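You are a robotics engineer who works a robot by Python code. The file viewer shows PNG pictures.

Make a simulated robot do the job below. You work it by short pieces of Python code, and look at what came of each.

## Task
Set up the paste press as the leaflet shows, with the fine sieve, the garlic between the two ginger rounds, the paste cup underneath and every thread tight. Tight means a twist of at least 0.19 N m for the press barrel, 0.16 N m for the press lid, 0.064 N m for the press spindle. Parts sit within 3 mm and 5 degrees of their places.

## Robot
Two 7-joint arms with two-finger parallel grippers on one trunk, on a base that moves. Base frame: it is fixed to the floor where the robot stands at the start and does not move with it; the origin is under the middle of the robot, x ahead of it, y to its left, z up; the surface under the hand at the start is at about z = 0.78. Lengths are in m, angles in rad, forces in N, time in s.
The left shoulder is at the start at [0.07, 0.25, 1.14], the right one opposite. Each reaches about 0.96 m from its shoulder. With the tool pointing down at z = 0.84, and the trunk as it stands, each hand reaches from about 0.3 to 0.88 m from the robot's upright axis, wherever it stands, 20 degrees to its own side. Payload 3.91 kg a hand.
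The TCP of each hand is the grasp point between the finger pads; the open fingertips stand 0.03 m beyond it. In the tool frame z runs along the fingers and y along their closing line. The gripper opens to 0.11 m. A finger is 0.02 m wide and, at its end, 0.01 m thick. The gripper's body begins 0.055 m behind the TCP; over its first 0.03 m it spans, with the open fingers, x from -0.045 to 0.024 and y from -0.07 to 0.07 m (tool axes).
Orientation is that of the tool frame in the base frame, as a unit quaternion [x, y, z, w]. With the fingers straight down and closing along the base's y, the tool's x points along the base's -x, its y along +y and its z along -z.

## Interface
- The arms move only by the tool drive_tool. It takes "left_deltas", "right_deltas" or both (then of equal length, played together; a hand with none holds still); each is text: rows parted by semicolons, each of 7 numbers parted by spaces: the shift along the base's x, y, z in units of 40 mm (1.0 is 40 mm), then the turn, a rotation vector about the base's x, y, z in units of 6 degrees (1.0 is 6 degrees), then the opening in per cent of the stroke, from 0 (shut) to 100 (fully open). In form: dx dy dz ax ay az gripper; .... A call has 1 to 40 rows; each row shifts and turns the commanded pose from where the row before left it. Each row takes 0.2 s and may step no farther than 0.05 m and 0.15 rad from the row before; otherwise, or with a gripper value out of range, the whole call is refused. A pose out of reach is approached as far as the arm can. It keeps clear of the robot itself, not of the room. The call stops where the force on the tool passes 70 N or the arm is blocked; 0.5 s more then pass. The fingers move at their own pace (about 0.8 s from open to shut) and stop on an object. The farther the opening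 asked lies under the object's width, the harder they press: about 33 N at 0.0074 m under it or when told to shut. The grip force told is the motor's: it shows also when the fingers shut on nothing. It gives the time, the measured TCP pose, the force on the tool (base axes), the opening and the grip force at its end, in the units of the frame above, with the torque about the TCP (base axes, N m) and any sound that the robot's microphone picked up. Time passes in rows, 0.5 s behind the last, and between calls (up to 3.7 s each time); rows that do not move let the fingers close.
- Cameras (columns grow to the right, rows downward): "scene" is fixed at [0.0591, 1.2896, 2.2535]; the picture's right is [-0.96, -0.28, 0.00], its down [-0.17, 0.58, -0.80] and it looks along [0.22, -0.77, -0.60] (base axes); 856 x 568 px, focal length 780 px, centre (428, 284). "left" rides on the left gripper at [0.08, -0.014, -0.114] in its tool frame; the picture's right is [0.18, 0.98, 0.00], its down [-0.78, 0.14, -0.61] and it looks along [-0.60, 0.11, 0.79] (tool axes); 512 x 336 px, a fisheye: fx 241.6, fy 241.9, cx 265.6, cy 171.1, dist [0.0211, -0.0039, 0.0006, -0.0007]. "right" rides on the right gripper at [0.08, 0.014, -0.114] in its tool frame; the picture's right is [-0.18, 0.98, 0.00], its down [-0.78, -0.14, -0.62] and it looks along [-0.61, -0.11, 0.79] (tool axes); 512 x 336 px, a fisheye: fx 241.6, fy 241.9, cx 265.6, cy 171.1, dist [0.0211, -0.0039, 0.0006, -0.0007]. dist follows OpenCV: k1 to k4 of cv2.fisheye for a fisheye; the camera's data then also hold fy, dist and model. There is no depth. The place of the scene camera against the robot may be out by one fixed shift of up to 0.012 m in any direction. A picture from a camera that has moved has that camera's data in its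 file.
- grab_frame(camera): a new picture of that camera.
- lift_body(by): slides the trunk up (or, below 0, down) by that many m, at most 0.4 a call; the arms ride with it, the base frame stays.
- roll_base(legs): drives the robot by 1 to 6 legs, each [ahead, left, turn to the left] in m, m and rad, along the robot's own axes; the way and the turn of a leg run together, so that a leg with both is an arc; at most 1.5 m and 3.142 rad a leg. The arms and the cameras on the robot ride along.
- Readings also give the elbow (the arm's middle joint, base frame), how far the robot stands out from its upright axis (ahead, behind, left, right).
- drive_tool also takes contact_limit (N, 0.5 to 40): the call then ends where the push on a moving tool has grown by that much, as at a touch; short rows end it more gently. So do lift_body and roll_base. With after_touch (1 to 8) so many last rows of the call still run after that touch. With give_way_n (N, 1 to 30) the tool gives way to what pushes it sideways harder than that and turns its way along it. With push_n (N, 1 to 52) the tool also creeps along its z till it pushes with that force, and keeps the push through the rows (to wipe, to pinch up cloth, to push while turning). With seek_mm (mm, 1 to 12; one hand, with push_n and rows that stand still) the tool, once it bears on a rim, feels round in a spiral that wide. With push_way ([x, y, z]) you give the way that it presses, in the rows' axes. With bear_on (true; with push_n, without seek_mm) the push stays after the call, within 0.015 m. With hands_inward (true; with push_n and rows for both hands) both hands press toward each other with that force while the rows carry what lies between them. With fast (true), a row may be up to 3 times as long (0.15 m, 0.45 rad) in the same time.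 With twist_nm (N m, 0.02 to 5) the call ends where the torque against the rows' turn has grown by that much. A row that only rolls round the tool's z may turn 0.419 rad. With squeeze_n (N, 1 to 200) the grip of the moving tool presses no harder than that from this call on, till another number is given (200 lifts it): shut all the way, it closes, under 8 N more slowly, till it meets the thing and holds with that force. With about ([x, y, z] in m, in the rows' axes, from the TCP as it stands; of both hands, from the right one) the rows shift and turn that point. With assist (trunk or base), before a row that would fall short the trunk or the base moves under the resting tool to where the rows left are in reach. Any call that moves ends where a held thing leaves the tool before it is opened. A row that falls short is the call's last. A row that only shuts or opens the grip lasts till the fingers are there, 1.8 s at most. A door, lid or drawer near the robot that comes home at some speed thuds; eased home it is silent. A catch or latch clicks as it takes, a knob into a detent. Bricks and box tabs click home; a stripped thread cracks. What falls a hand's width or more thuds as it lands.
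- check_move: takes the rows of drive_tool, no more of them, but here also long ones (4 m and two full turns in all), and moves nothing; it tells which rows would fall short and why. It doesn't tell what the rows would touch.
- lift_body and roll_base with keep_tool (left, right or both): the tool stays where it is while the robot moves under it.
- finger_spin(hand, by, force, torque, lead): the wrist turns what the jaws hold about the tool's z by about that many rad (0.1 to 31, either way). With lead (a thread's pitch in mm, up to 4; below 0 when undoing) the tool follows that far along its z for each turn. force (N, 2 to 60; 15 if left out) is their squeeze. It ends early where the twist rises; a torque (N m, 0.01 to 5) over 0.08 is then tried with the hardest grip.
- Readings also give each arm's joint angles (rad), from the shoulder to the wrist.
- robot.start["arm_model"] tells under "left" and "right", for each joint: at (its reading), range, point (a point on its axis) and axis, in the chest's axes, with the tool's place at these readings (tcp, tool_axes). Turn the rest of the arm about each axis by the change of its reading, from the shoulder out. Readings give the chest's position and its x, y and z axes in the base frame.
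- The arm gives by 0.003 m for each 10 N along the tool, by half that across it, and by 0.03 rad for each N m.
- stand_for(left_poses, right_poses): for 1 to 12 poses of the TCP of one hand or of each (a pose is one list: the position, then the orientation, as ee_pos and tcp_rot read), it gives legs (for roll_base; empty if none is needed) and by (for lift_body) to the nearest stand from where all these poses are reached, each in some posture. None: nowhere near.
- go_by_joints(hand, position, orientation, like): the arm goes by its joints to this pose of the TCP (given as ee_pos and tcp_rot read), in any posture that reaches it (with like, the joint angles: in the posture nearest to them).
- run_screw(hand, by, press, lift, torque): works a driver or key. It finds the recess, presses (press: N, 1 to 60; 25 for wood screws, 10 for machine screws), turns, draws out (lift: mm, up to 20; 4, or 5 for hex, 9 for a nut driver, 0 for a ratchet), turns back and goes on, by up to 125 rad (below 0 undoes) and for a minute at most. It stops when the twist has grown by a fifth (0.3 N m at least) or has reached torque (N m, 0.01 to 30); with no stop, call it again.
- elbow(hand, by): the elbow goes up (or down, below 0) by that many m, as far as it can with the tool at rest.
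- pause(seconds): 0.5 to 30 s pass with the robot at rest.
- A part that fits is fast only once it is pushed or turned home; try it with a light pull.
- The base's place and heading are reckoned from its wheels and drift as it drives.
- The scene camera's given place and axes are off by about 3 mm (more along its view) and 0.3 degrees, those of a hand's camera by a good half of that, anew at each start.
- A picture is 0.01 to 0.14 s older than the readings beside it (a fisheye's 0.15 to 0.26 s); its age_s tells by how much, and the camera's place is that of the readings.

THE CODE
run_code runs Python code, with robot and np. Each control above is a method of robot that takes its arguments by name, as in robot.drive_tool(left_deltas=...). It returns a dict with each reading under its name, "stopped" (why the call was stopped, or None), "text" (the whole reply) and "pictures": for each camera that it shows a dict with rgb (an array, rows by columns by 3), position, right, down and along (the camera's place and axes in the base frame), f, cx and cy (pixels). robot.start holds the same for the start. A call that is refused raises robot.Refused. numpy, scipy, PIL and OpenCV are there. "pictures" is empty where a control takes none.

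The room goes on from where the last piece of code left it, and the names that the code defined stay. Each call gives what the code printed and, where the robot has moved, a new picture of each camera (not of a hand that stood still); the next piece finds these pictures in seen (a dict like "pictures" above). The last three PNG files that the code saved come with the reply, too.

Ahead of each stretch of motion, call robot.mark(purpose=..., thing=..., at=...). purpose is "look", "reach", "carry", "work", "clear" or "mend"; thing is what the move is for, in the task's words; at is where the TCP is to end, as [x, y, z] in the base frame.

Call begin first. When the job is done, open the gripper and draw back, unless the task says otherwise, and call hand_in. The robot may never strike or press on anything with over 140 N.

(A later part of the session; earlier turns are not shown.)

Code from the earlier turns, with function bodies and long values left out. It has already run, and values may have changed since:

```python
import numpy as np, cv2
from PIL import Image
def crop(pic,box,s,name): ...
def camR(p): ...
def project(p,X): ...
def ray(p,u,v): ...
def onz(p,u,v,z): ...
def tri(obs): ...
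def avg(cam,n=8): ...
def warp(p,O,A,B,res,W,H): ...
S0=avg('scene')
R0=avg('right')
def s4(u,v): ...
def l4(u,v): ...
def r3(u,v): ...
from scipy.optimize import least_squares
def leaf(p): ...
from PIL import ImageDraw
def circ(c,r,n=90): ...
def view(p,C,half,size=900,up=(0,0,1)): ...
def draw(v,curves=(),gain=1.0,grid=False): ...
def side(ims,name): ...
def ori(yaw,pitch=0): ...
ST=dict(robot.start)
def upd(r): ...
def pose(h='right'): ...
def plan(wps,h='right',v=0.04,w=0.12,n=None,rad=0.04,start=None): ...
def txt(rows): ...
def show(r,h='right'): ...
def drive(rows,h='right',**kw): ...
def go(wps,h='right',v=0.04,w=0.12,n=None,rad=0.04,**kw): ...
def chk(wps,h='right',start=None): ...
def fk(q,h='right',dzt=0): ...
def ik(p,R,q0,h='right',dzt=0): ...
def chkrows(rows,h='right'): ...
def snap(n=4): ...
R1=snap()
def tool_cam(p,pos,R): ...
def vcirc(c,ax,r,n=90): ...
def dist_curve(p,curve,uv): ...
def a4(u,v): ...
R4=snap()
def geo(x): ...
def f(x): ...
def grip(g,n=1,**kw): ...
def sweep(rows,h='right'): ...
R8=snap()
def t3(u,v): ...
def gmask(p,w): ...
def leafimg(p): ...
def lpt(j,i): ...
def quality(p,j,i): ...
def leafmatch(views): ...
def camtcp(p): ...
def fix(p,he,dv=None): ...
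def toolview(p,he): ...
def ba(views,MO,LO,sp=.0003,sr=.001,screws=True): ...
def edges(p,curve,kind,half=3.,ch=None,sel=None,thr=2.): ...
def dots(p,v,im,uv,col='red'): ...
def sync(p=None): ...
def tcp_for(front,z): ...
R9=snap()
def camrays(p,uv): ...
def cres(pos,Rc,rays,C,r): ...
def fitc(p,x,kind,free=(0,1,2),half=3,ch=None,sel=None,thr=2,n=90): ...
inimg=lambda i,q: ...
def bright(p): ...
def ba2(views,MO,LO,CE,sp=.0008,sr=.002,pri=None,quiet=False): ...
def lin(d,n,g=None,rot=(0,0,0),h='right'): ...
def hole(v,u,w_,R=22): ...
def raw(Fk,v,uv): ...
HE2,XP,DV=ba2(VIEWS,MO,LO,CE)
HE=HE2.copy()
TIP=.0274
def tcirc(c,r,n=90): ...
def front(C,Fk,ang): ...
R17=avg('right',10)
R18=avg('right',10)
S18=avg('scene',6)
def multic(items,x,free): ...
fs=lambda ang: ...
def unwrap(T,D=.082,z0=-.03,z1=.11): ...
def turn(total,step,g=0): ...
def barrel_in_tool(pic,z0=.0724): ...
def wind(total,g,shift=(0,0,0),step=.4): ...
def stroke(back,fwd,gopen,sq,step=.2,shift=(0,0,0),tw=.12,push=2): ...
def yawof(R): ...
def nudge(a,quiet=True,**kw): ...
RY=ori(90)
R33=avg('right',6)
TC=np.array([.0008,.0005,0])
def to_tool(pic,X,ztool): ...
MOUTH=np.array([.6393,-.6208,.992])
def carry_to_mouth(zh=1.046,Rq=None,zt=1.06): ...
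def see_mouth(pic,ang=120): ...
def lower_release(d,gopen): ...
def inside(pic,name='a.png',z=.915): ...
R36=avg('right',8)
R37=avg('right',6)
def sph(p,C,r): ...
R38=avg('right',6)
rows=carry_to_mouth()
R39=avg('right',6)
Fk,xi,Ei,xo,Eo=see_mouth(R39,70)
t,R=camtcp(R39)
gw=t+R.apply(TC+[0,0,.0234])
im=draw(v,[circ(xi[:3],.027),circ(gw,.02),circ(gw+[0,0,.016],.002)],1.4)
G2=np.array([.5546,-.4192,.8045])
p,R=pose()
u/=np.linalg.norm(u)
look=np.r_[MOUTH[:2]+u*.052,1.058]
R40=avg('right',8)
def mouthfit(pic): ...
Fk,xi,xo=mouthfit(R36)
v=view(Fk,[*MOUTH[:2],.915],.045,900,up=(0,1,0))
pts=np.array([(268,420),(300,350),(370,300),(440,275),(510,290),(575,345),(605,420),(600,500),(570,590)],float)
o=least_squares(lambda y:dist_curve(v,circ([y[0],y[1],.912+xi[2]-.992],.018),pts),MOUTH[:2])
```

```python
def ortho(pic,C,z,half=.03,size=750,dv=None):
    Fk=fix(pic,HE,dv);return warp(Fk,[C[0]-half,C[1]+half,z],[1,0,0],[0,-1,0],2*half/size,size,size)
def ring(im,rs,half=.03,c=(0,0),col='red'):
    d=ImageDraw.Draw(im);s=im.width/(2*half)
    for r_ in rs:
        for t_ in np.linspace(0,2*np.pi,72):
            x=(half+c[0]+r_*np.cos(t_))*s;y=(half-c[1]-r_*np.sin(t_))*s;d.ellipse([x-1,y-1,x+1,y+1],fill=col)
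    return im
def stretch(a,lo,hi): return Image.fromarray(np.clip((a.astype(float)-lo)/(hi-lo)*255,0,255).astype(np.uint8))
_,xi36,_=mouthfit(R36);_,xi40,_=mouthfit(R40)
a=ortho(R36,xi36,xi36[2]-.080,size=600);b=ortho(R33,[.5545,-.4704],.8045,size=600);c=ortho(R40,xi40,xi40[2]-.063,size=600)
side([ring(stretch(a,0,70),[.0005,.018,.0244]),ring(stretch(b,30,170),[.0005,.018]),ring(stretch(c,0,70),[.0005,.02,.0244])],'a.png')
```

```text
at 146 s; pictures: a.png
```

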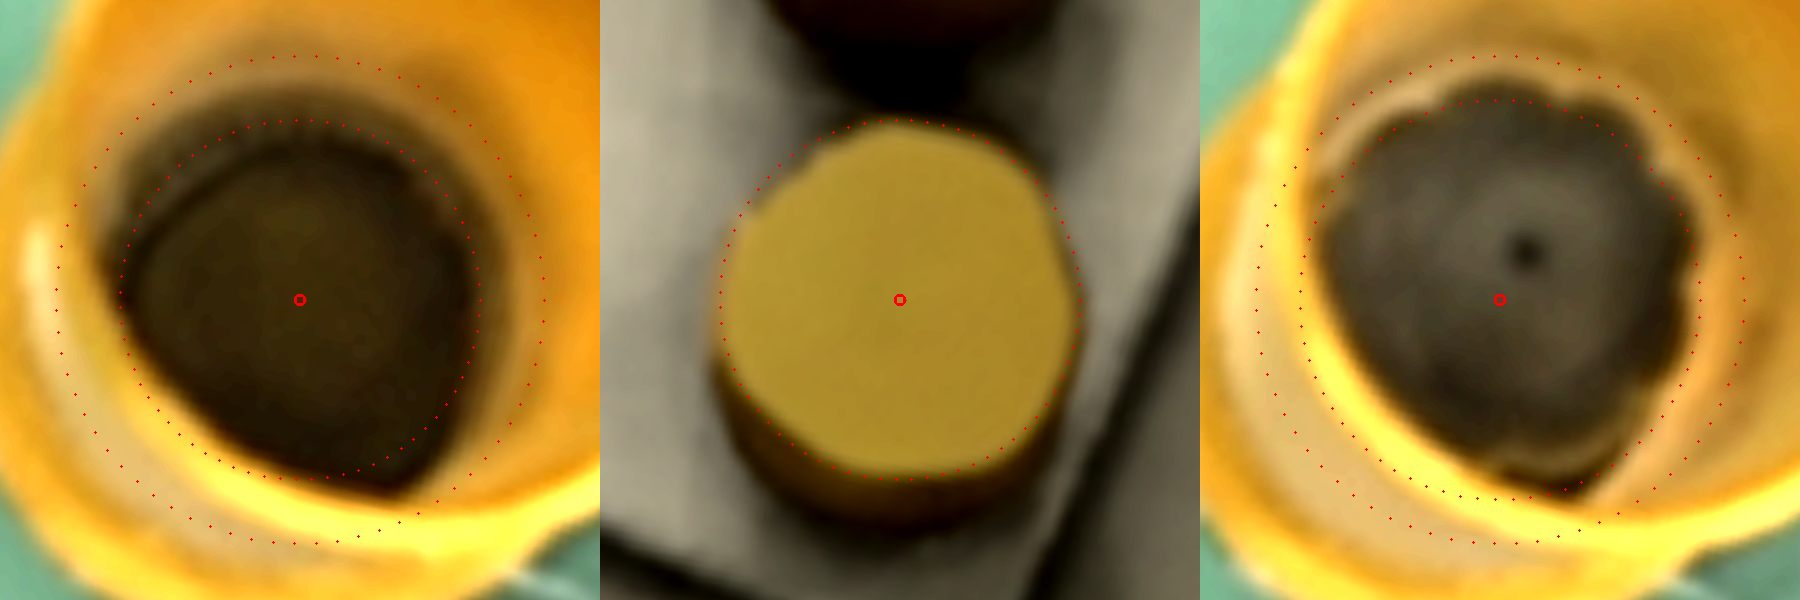

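```python
robot.mark(purpose='mend',thing='garlic',at=[.640,-.618,.97])
p,R=pose()
r=drive(plan([(MOUTH+[0,.002,.056],None,0),(MOUTH+[0,.002,.04],None,0)],v=.016,rad=.012),squeeze_n=10)
R41=avg('right',6);Fk,xi,xo=mouthfit(R41);t,R=camtcp(R41);print(xi,xo,t+R.apply(TC+[0,0,TIP]))
T=toolview(R41,HE)
a=warp(T,[.01,-.04,-.05],[0,1,0],[0,0,1],.0001,800,900);im=Image.fromarray((255*(a/255.)**(1/1.6)).astype(np.uint8));d=ImageDraw.Draw(im)
for yy in(-.02,-.01,0,.01,.02): d.line([(yy+.04)*1e4,0,(yy+.04)*1e4,900],fill='red')
for zz in(-.025,0,.0274): d.line([0,(zz+.05)*1e4,800,(zz+.05)*1e4],fill='cyan')
im.save('a.png')
```

```text
t 147.4 stop: None | pos [ 0.6401 -0.619   1.0316] yaw 89.8 z [-0.0014  0.0071 -1.    ] F [0.5, -1.0, -0.3] T [0.0, 0.01, 0.03] w 0.0295 gf 0.2 q [1.176, 1.038, -0.866, 1.11, 1.234, -1.794, -1.604]
  > right joints allow a turn about the tool's z of: [4.712, -1.396]
[ 0.6387 -0.6191  0.9907  0.0244] [ 0.6385 -0.6199  0.9033  0.035 ] [ 0.6376 -0.617   1.0032]
at 148 s; pictures: scene, right, a.png
```

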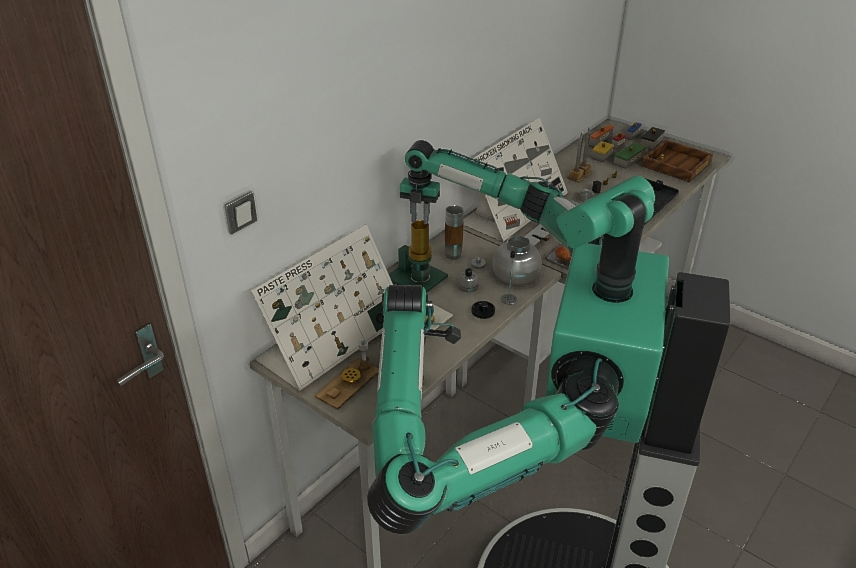

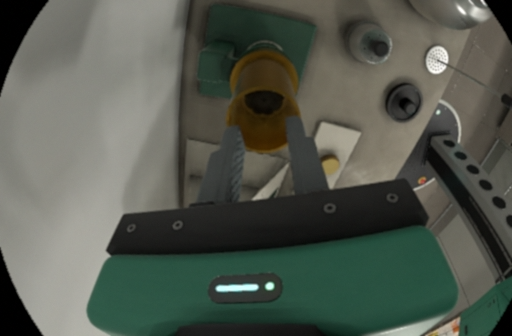

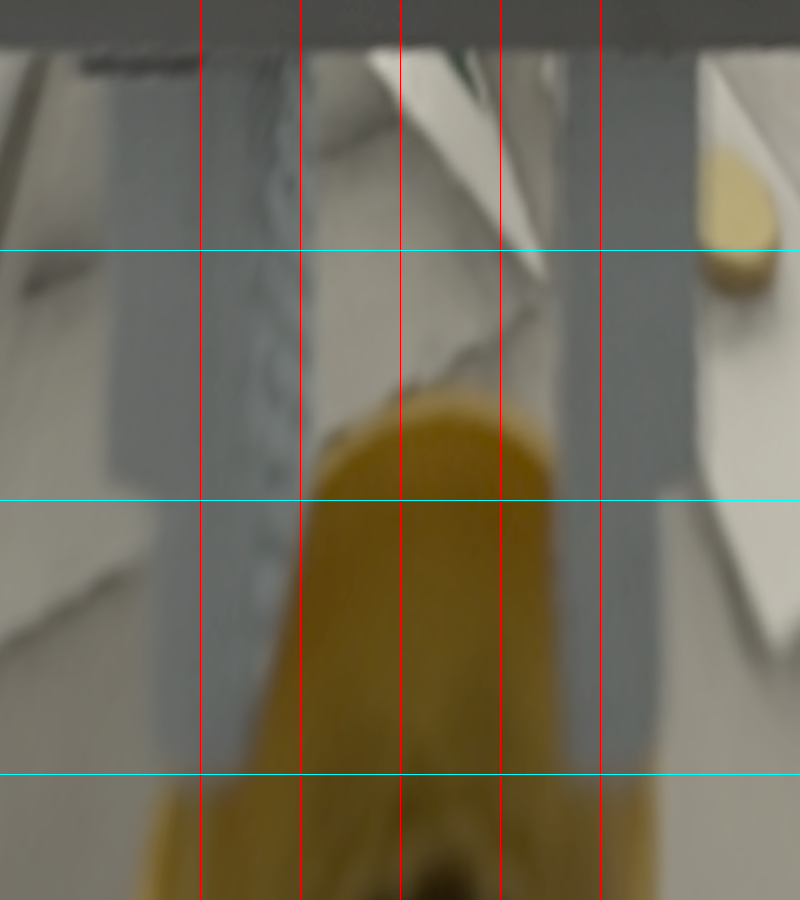

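```python
r=grip(0,squeeze_n=200)
rows=np.r_[lin([.0015,.0008,-.005],1),lin([0,0,-.05],10),lin([0,0,-.016],18)]
r=drive(rows,contact_limit=1.8)
R42=avg('right',6);Fk,xi,xo=mouthfit(R42);t,R=camtcp(R42);print(xi,xo,t+R.apply(TC+[0,0,TIP]))
```

```text
t 149.5 stop: None | pos [ 0.6398 -0.6186  1.0316] yaw 89.8 z [ 0.0014  0.0071 -1.    ] F [-0.2, -0.6, -0.2] T [-0.02, 0.0, -0.01] w 0.0 gf 0.0 q [1.175, 1.04, -0.864, 1.114, 1.234, -1.794, -1.602]
  > right joints allow a turn about the tool's z of: [4.712, -1.396]
t 153.8 stop: stopped in row 19 (right hand): the force on the tool changed by as much as was asked; the commanded pose now lies on the row's line, as far along as the tool got | pos [ 0.6423 -0.6184  0.972 ] yaw 89.8 z [ 0.0014  0.0071 -1.    ] F [-0.1, 0.1, 1.0] T [0.03, -0.01, 0.0] w 0.0 gf 0.1 q [1.077, 1.026, -0.866, 1.094, 1.229, -1.689, -1.609]
  > right joints allow a turn about the tool's z of: [4.712, -1.396]
  > stopped in row 19 (right hand): the force on the tool changed by as much as was asked; the commanded pose now lies on the row's line, as far along as the tool got
[ 0.6384 -0.6209  0.9909  0.0244] [ 0.6383 -0.621   0.9035  0.035 ] [ 0.6392 -0.6167  0.9431]
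at 154 s; pictures: scene, right
```

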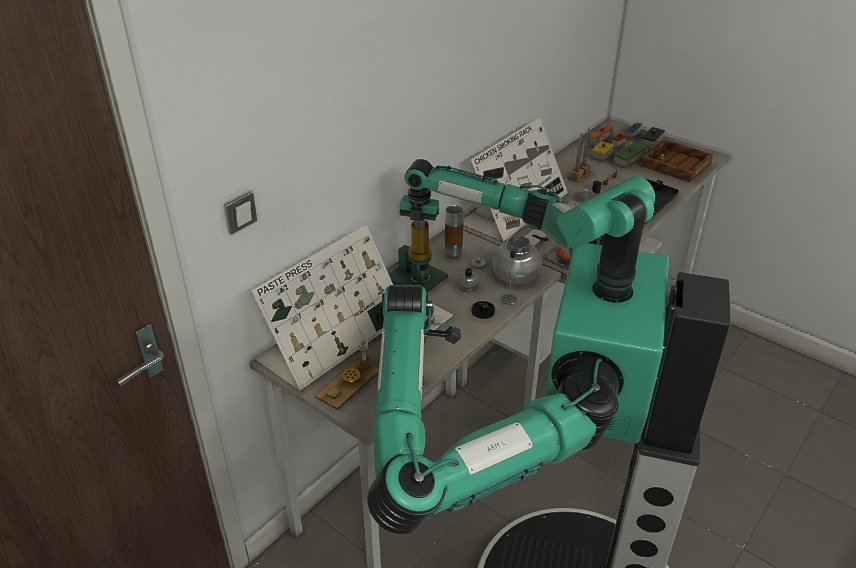

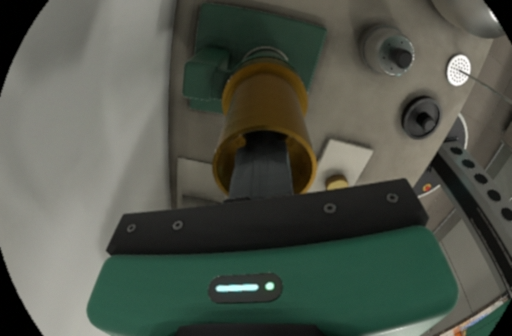

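```python
r=drive(np.r_[lin([0,0,-.0003],1),lin([-.0004,-.0036,0],4)])
p,R=pose()
r=drive(np.r_[lin([0,0,.003],1),plan([(p+[0,0,.072],None,0),(look+[0,0,.002],None,30)],v=.025,rad=.012,start=(p+[0,0,.003],R,0))])
R43=avg('right',8);Fk,xi,xo=mouthfit(R43);print(xi,xo)
c2=ortho(R43,xi,xi[2]-.063,size=700);c=ortho(R40,xi40,xi40[2]-.063,size=700)
side([ring(stretch(c,0,70),[.0005,.02,.0244]),ring(stretch(c2,0,70),[.0005,.02,.0244])],'a.png')
```

```text
t 155.0 stop: None | pos [ 0.6403 -0.621   0.972 ] yaw 89.8 z [ 0.0014  0.0071 -1.    ] F [-0.2, -0.1, 1.5] T [-0.02, -0.01, 0.01] w 0.0 gf 0.1 q [1.079, 1.028, -0.864, 1.089, 1.229, -1.689, -1.616]
  > right joints allow a turn about the tool's z of: [4.712, -1.396]
t 157.5 stop: None | pos [ 0.6206 -0.5728  1.0588] yaw 89.8 z [ 0.0014  0.0071 -1.    ] F [-0.4, -0.2, -0.2] T [0.03, -0.02, -0.02] w 0.0326 gf 0.1 q [1.141, 1.075, -0.81, 1.314, 1.274, -1.869, -1.45]
  > right joints allow a turn about the tool's z of: [4.538, -1.571]
[ 0.6388 -0.621   0.9913  0.0244] [ 0.6387 -0.6212  0.9039  0.035 ]
at 157 s; pictures: scene, right, a.png
```

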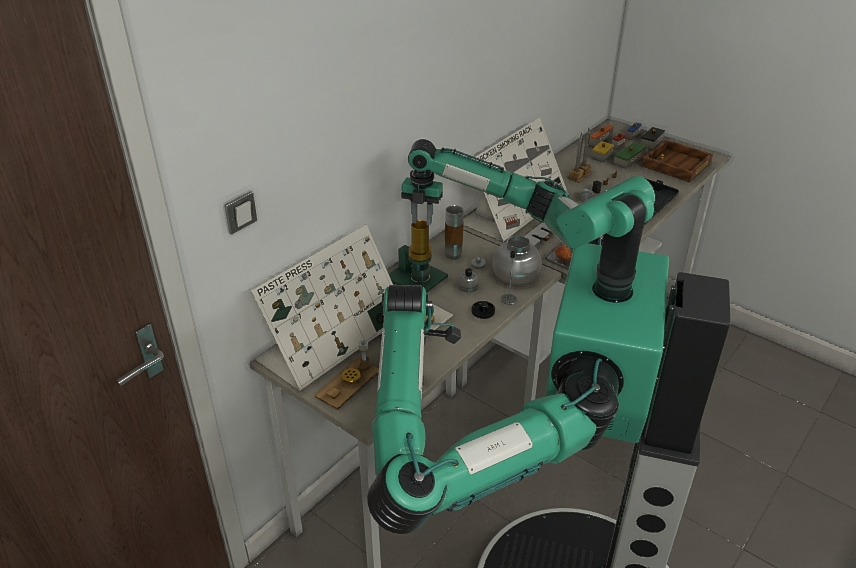

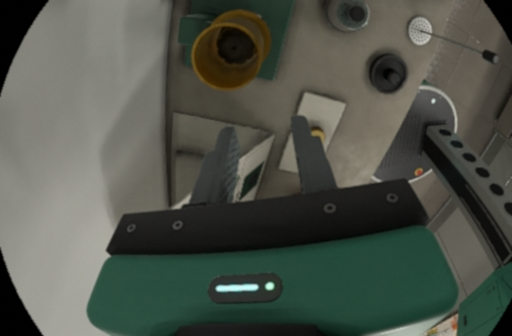

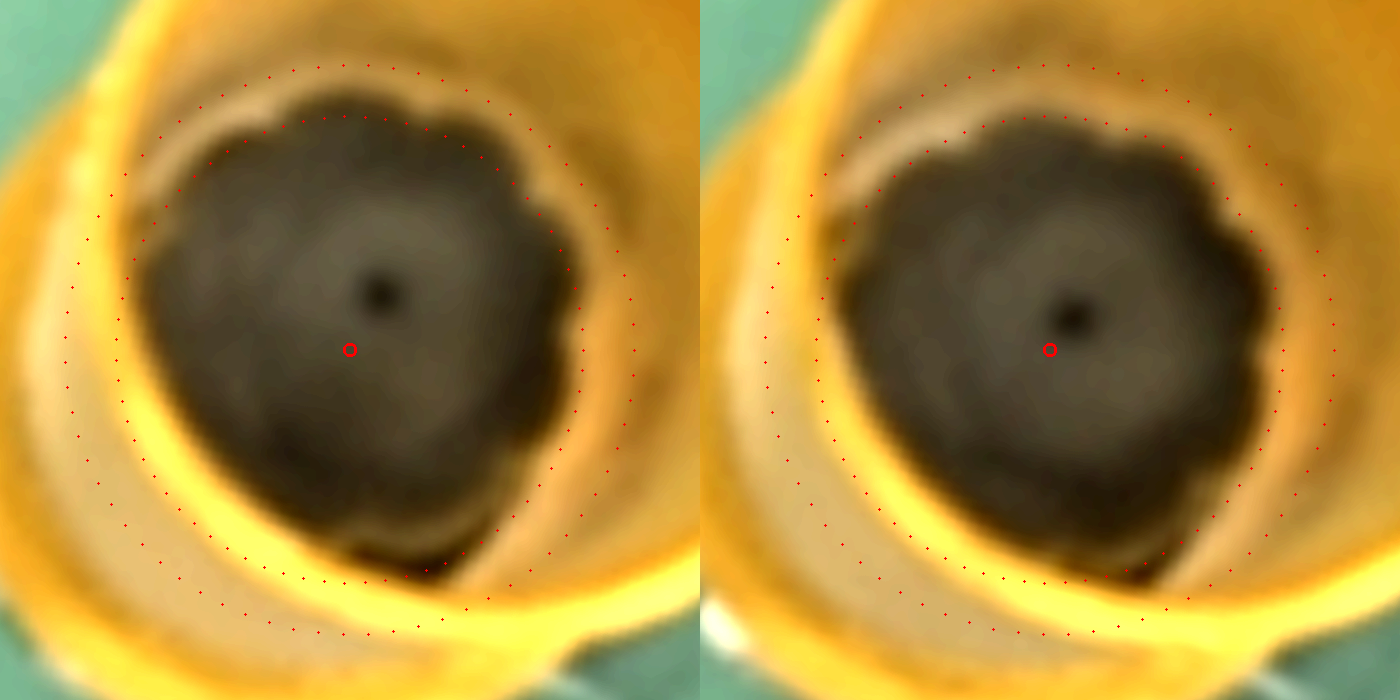

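```python
robot.mark(purpose='reach',thing='ginger round',at=[.555,-.419,.825])
rows=plan([([.565,-.445,1.035],RY,52),(G2+[0,0,.13],RY,52),(G2+[0,0,.055],RY,52)],rad=.05)
chkrows(rows);r=drive(rows)
R44=avg('right',6);F44=fix(R44,HE);t,R=camtcp(R44);print(t)
def blob(pic,C,z,half=.03,size=600,tool=False):
    Fk=toolview(pic,HE) if tool else fix(pic,HE)
    a=warp(Fk,[C[0]-half,C[1]+half,z],[1,0,0],[0,-1,0],2*half/size,size,size).astype(float)
    g=a[...,0]+a[...,1]-a[...,2]*1.0;c0=np.median(g[250:350,250:350]);y=a[...,1]-a[...,2]
    m=((g>c0*.80)&(y>np.median(y[250:350,250:350])*.6)).astype(np.uint8)
    nn,lab=cv2.connectedComponents(m);m=lab==lab[size//2,size//2];yy,xx=np.nonzero(m);s=2*half/size
    im=Image.fromarray(np.clip(a*1.4,0,255).astype(np.uint8));cs,_=cv2.findContours(m.astype(np.uint8),0,1);dd=ImageDraw.Draw(im);dd.line([tuple(q) for q in cs[0][:,0]],fill='red')
    return np.array([C[0]-half+xx.mean()*s,C[1]+half-yy.mean()*s,z]),np.sqrt(m.sum()/np.pi)*s,im
c44,r44,im1=blob(R44,G2,.8045);c38,r38,im2=blob(R38,G2,.8045);c37,r37,im3=blob(R37,G2,.8045)
print(c44,r44,c38,r38,c37,r37);side([im1,im2,im3],'a.png')
```

```text
every row is in reach
t 160.0 stop: None | pos [ 0.5537 -0.418   0.8611] yaw 90.3 z [ 0.0028 -0.0028 -1.    ] F [-0.6, 0.2, 0.0] T [0.01, -0.03, 0.04] w 0.057 gf 0.1 q [0.764, 1.061, -0.934, 1.712, 1.194, -1.524, -1.038]
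  > right joints allow a turn about the tool's z of: [4.363, -1.92]
[ 0.5541 -0.4186  0.8594]
[ 0.5577 -0.4204  0.8045] 0.017480228606722166 [ 0.5539 -0.4211  0.8045] 0.016424701264851804 [ 0.554  -0.4196  0.8045] 0.01586546853378172
at 160 s; pictures: scene, right, a.png
```

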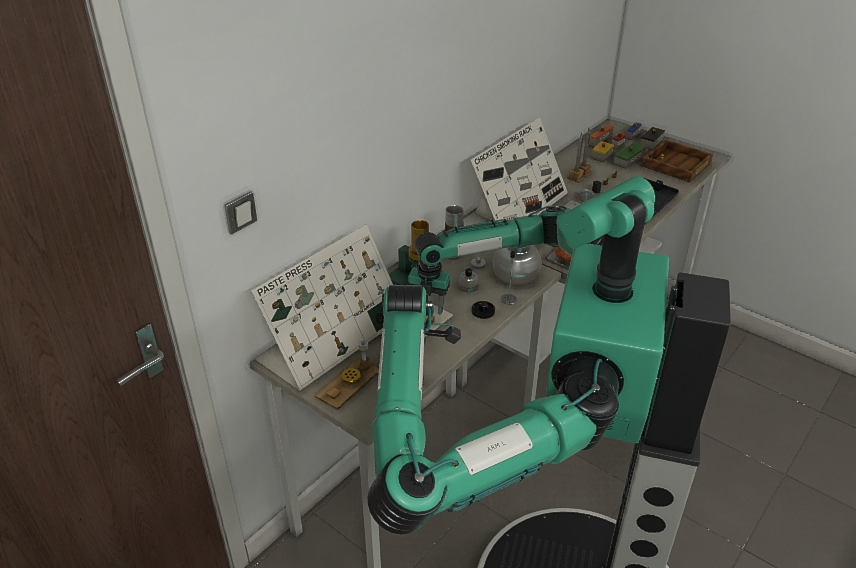

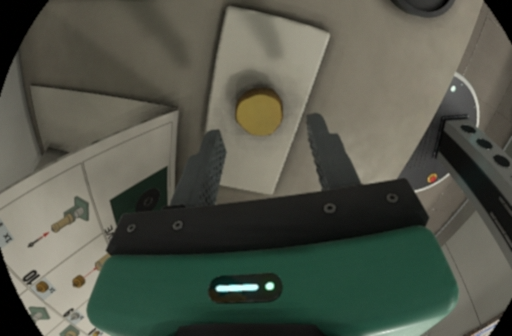

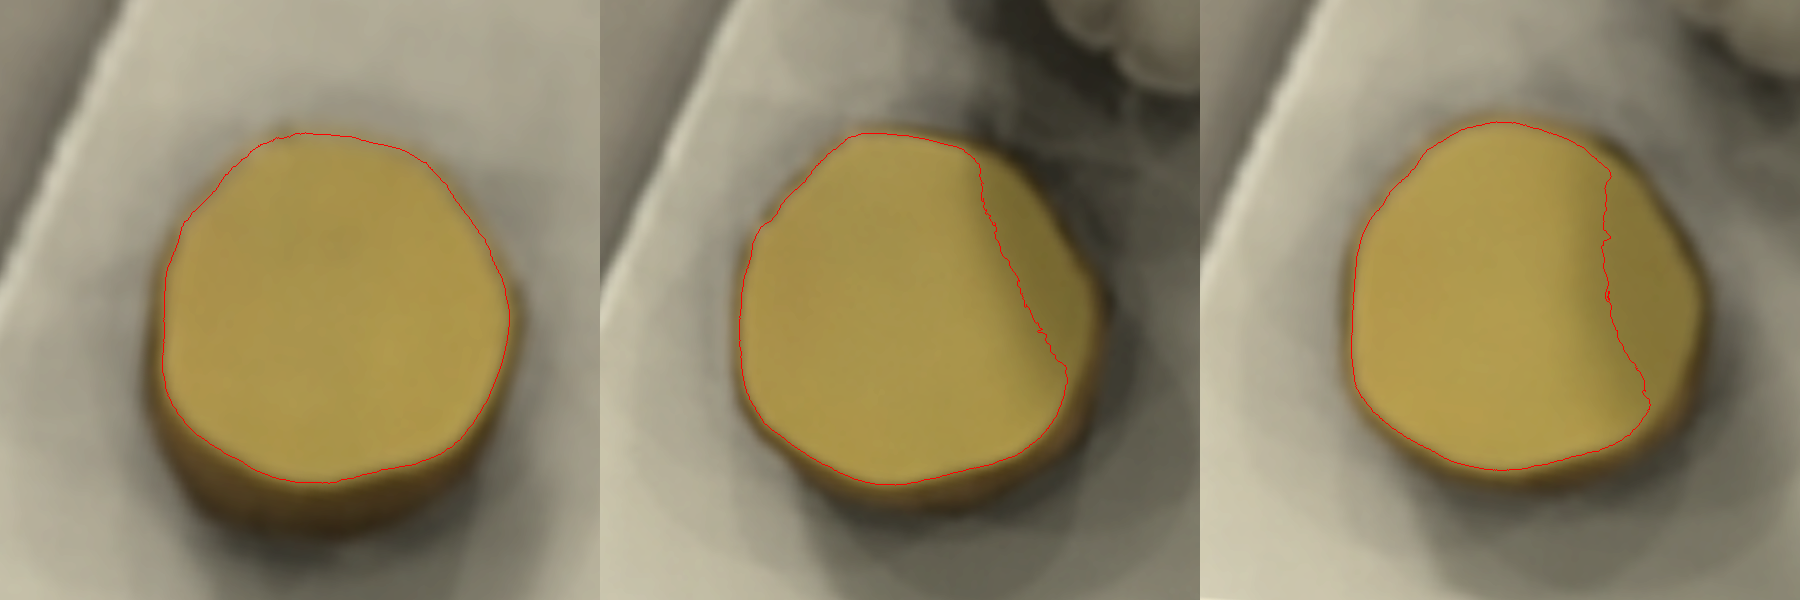

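```python
d=to_tool(R44,c44,TIP-.007);print(d)
p,R=pose()
r=drive(plan([(p+d*[1,1,.4],None,52),(p+d,None,47)],v=.013,rad=.008))
r=grip(0,squeeze_n=11)
R45=avg('right',6);cg,rg,im1=blob(R45,TC,.0204,tool=True);print(cg,rg)
assert .03<ST['right_gripper_width']<.04
robot.mark(purpose='carry',thing='ginger round',at=[.639,-.621,1.022])
rows=carry_to_mouth();r=drive(rows)
R46=avg('right',6);Fk,xi,Ei,xo,Eo=see_mouth(R46,75);t,R=camtcp(R46)
cg2,rg2,im2=blob(R46,TC,.0204,tool=True);print(cg2,rg2)
print(xi,len(Ei),xo,len(Eo),'ginger',t+R.apply(cg2),t);side([im1,im2],'a.png')
```

```text
[ 0.0041 -0.0009 -0.0346]
t 161.6 stop: None | pos [ 0.559  -0.4194  0.825 ] yaw 90.3 z [-0.0042 -0.0014 -1.    ] F [-0.1, -0.3, 0.3] T [-0.01, 0.01, 0.02] w 0.0522 gf 0.1 q [0.73, 1.03, -0.953, 1.656, 1.161, -1.47, -1.059]
  > right joints allow a turn about the tool's z of: [4.538, -1.92]
t 163.3 stop: None | pos [ 0.5591 -0.4193  0.8254] yaw 90.3 z [ 0.0014 -0.0042 -1.    ] F [0.9, -0.4, -0.2] T [-0.03, 0.01, -0.02] w 0.0358 gf 9.2 q [0.73, 1.03, -0.951, 1.658, 1.159, -1.47, -1.058]
  > right joints allow a turn about the tool's z of: [4.538, -1.92]
[-0.0007 -0.      0.0204] 0.01671677646194007
t 166.2 stop: None | pos [ 0.6374 -0.6216  1.0465] yaw 90.3 z [ 0.     -0.0057 -1.    ] F [-1.0, -0.5, 0.1] T [0.05, 0.03, -0.03] w 0.0358 gf 9.5 q [1.182, 1.035, -0.824, 1.114, 1.203, -1.834, -1.621]
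  > right joints allow a turn about the tool's z of: [4.712, -1.396]
[-0.0007 -0.0005  0.0204] 0.01687549424082305
[ 0.6393 -0.6221  0.992   0.0244] 20 [ 0.6397 -0.6229  0.9046  0.035 ] 50 ginger [ 0.6373 -0.622   1.0247] [ 0.6367 -0.6227  1.0451]
at 166 s; pictures: scene, right, a.png
```

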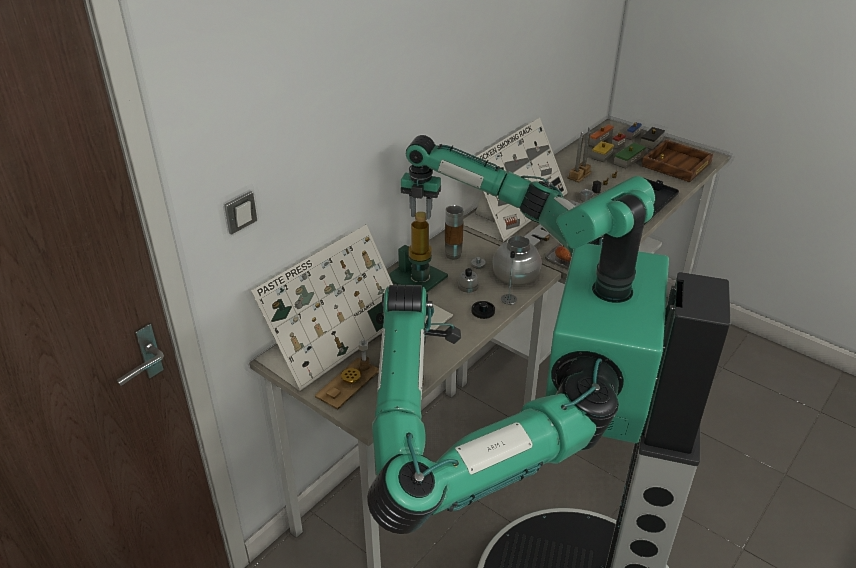

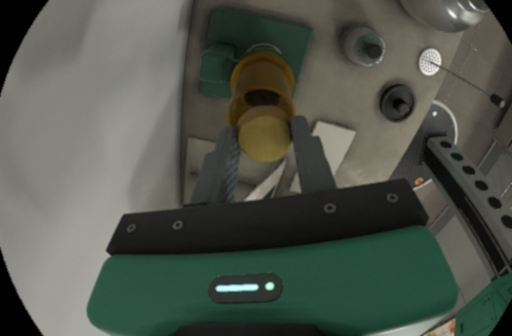

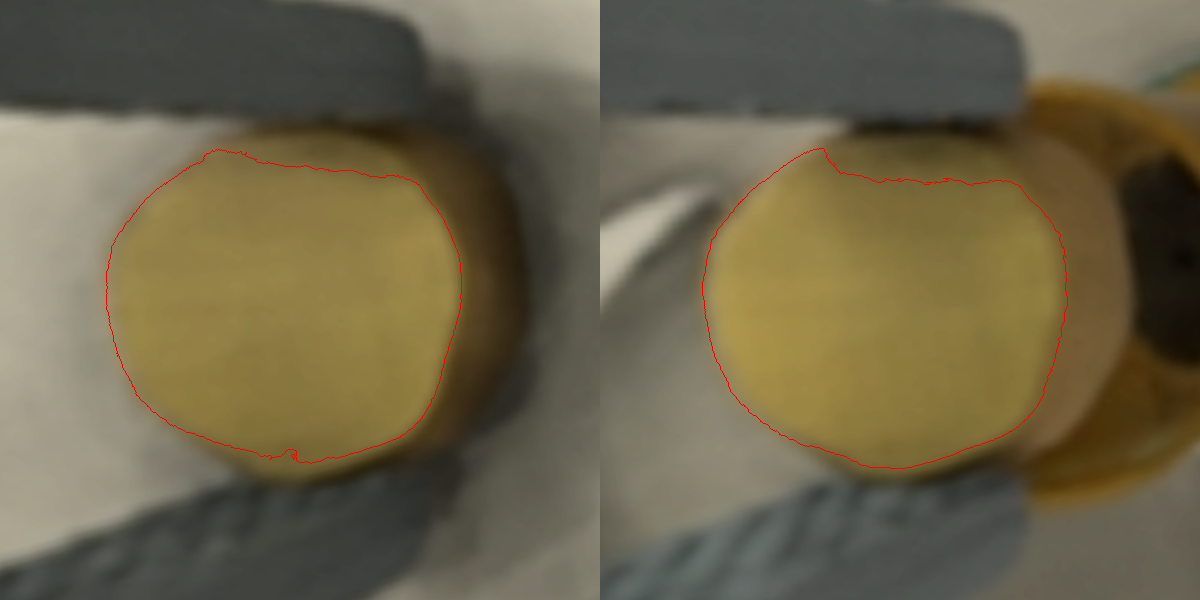

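```python
r=lower_release([.0028,.0005,-.0238],44)
R47=avg('right',8);Fk,xi,xo=mouthfit(R47);print(xi,xo)
c2=ortho(R47,xi,xi[2]-.032,size=700);ring(stretch(c2,0,110),[.0005,.018,.0244]).save('a.png')
PS=np.array([.4803,-.7519,.8063])
ims=[draw(view(fix(q,HE),PS-[0,0,.012],.035,500),[circ(PS,.005),circ([*PS[:2],.79],.023)],1.2) for q in (R17,R9,R4,R8)];side(ims,'b.png')
```

```text
t 168.1 stop: None | pos [ 0.6398 -0.6212  1.0225] yaw 90.3 z [ 0.     -0.0057 -1.    ] F [0.1, 0.5, 0.3] T [0.02, 0.02, 0.0] w 0.048 gf 0.1 q [1.168, 1.037, -0.867, 1.103, 1.223, -1.78, -1.618]
  > right joints allow a turn about the tool's z of: [4.712, -1.396]
[ 0.6395 -0.6199  0.9914  0.0244] [ 0.6394 -0.6208  0.904   0.035 ]
at 168 s; pictures: scene, right, a.png, b.png
```

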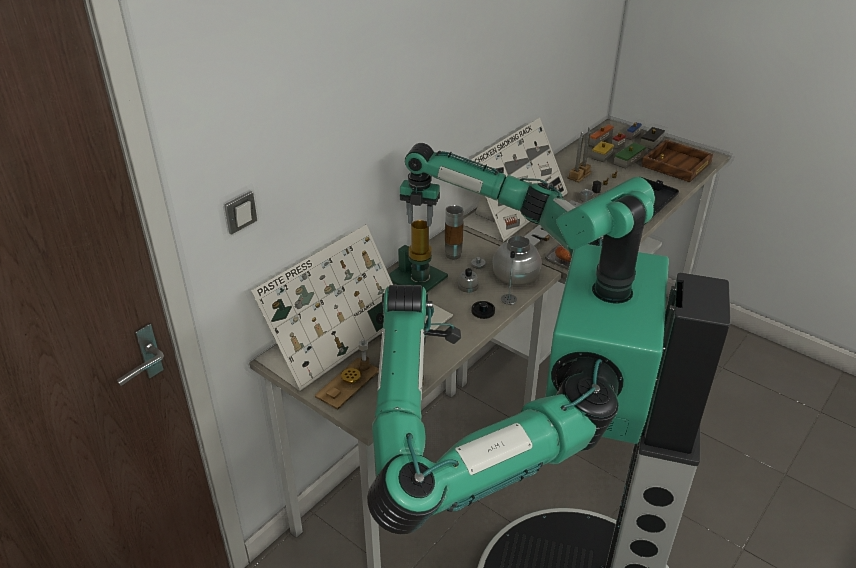

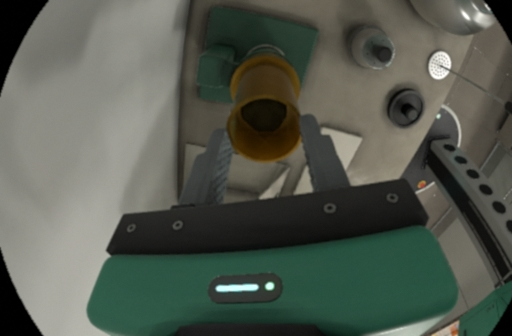

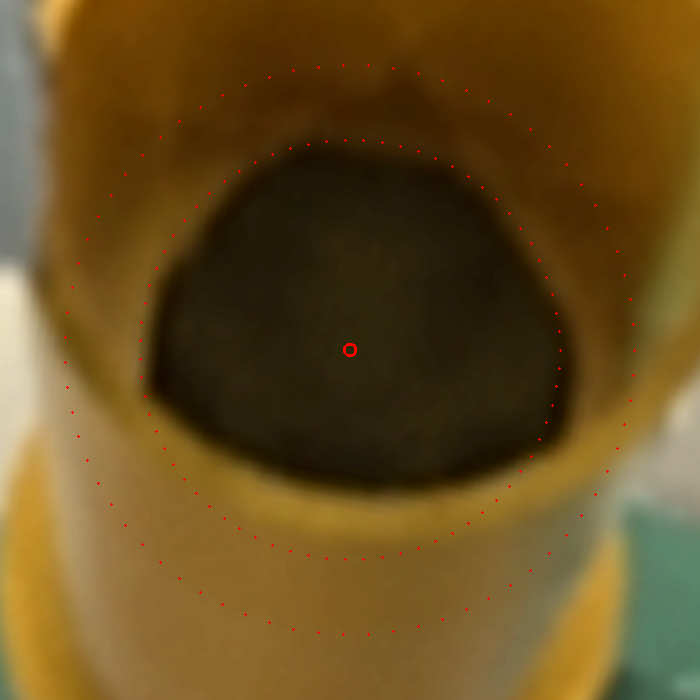

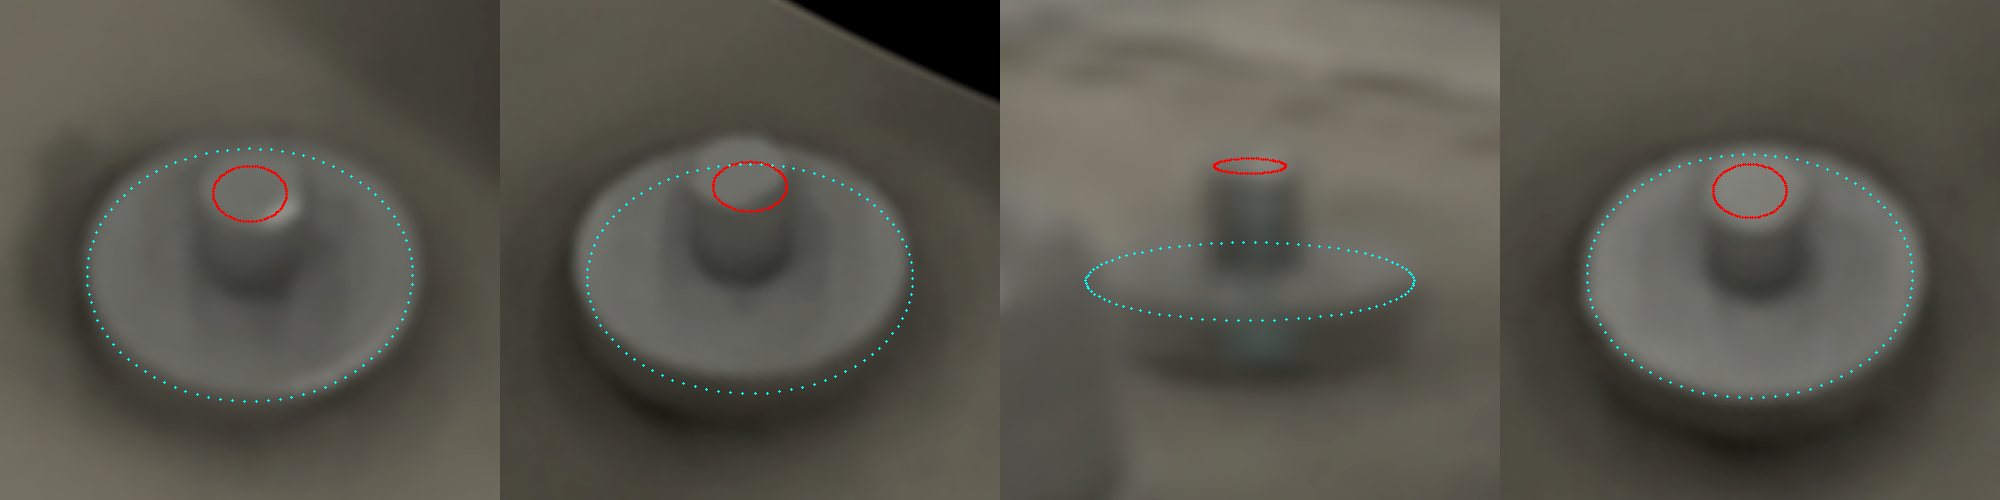

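```python
F0=fix(R0,HE,DV['R0']);F1=fix(R1,HE,DV['R1']);F4=fix(R4,HE,DV['R4'])
print('pot mouth',tri([(F0,*r3(128,228)),(F4,*t3(102,612)),(S0,*s4(1113,208))]))
print('tube top',tri([(fix(R18,HE),72,192),(S0,*s4(858,78))]))
cv=[circ([.352,-.757,.915],.03),circ([.352,-.757,.84],.075),circ([.352,-.757,.88],.06)]
ims=[draw(view(q,[.36,-.76,.85],.16,600),cv,1.2) for q in (F4,S18)]+[draw(view(F0,[.36,-.76,.85],.16,600,up=(1,0,0)),cv,1.2)];side(ims,'a.png')
```

```text
pot mouth (array([ 0.3499, -0.7307,  0.9057]), [array([ 0.8, -1.9]), array([-0.4, -1. ]), array([-0.6, -1.1])])
tube top (array([ 0.5723, -0.8039,  0.9413]), [array([ 0.9, -1.8]), array([ 0. , -0.6])])
at 168 s; pictures: a.png
```

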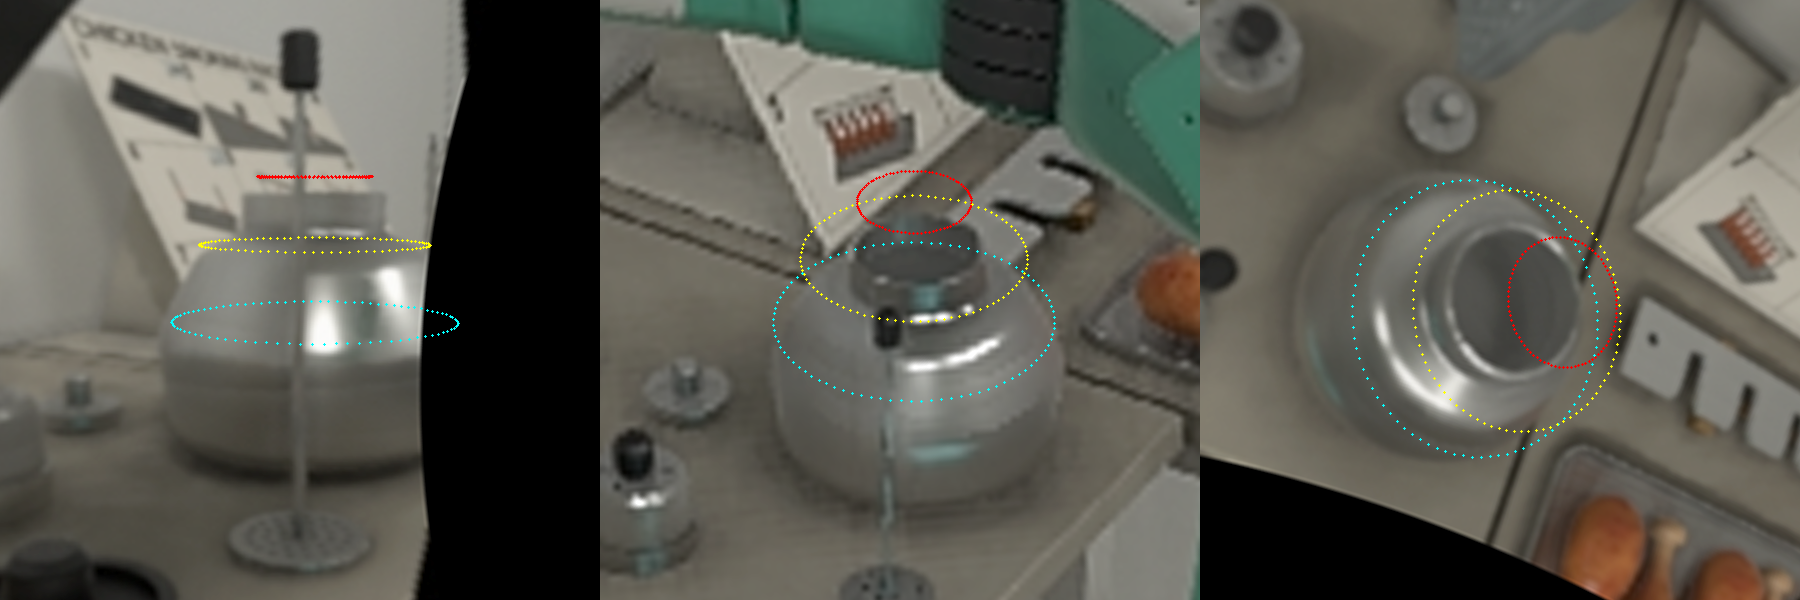

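```python
p,R=pose();RPI=ori(-35)
robot.mark(purpose='reach',thing='press piston',at=[.480,-.752,.824])
rows=plan([(p+[0,0,.035],ori(80),40),([.52,-.72,1.04],ori(-25),36),(PS+[0,0,.19],RPI,34),(PS+[0,0,.06],RPI,34)],rad=.035,w=.14)
chkrows(rows);r=drive(rows)
R48=avg('right',6);F48=fix(R48,HE);t,R=camtcp(R48);print(t)
xd,Ed=fitc(F48,[*PS[:2],.792,.0235],-1,(0,1,3),4,thr=1.5);print(xd,len(Ed))
v=view(F48,PS-[0,0,.01],.04,800);im=draw(v,[circ([xd[0],xd[1],.807],.0065)],1.3);dots(F48,v,im,Ed,'cyan');im.save('a.png')
```

```text
every row is in reach
t 173.7 stop: None | pos [ 0.4813 -0.7511  0.866 ] yaw -35.4 z [-0.0038  0.0012 -1.    ] F [-0.2, 0.0, -0.6] T [-0.01, -0.03, 0.0] w 0.0373 gf 0.0 q [0.597, 1.36, -0.784, 1.161, 1.478, -1.342, 0.353]
  > right joints allow a turn about the tool's z of: [2.618, -3.316]
[ 0.4798 -0.7516  0.8659]
[ 0.4806 -0.752   0.792   0.0237] 90
at 174 s; pictures: scene, right, a.png
```

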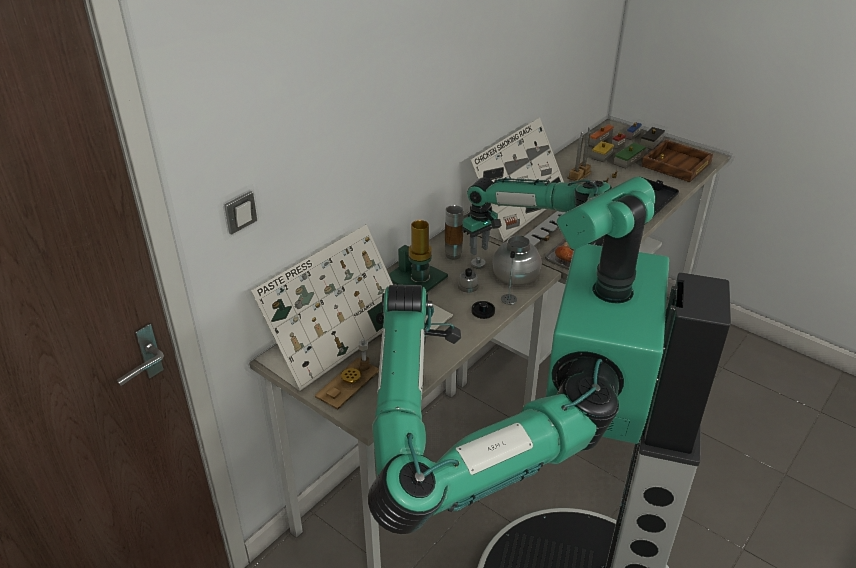

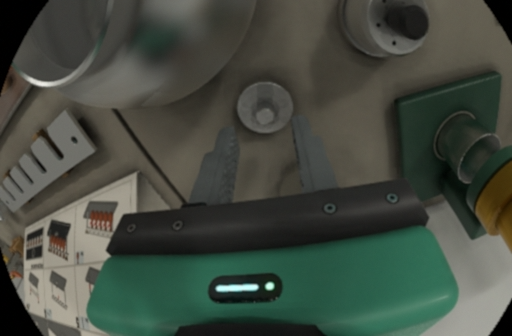

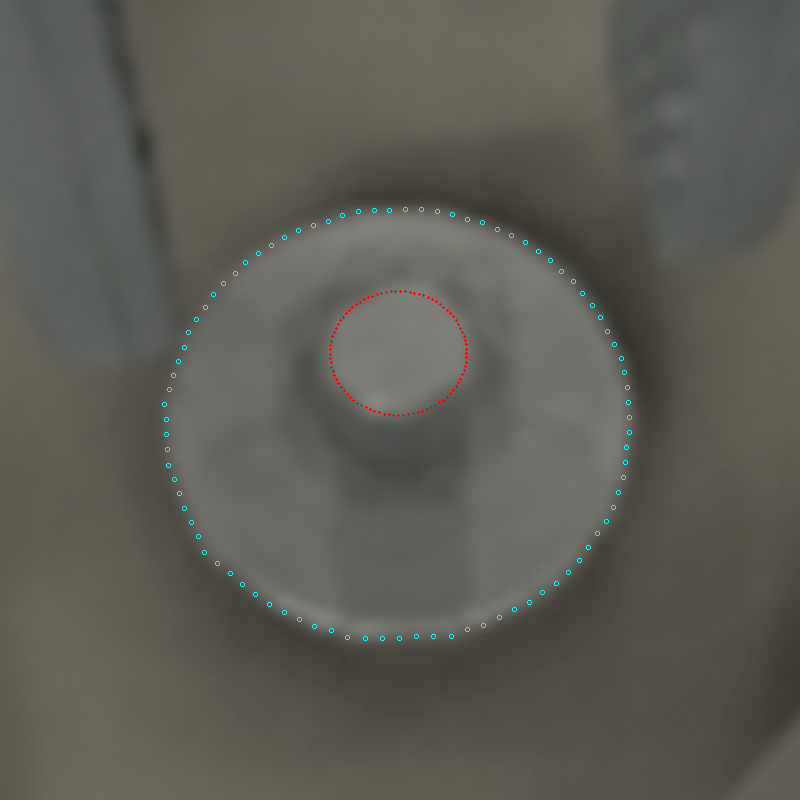

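```python
d=to_tool(R48,[xd[0],xd[1],.7955],TIP);print(d)
p,R=pose()
r=drive(plan([(p+d*[1,1,.4],None,30),(p+d,None,24)],v=.013,rad=.008))
r=grip(0,squeeze_n=16)
R49=avg('right',6);T=toolview(R49,HE)
xp,Ep=fitc(T,[0,0,.031,.0237],-1,(0,1,2),3,thr=1.5,sel=lambda i,q:abs(q[0]-265)<22);print(xp,len(Ep))
vt=view(T,[0,0,.028],.04,800,up=(0,0,-1));im=draw(vt,[circ(xp[:3],.0237)],1.4);dots(T,vt,im,Ep,'cyan');im.save('a.png')
```

```text
[ 0.0012 -0.0013 -0.043 ]
t 175.6 stop: None | pos [ 0.482  -0.7523  0.8232] yaw -35.3 z [-0.0007  0.0044 -1.    ] F [1.1, 0.0, 0.2] T [0.0, 0.01, 0.0] w 0.0283 gf 0.0 q [0.562, 1.302, -0.792, 1.094, 1.463, -1.278, 0.326]
  > right joints allow a turn about the tool's z of: [2.618, -3.316]
t 176.7 stop: None | pos [ 0.4818 -0.7525  0.8237] yaw -35.3 z [ 0.0006  0.0019 -1.    ] F [1.9, -0.3, 1.5] T [-0.03, -0.04, 0.04] w 0.0135 gf 14.3 q [0.562, 1.302, -0.792, 1.096, 1.461, -1.278, 0.326]
  > right joints allow a turn about the tool's z of: [2.618, -3.316]
[0.     0.0002 0.0308 0.0237] 29
at 177 s; pictures: scene, right, a.png
```

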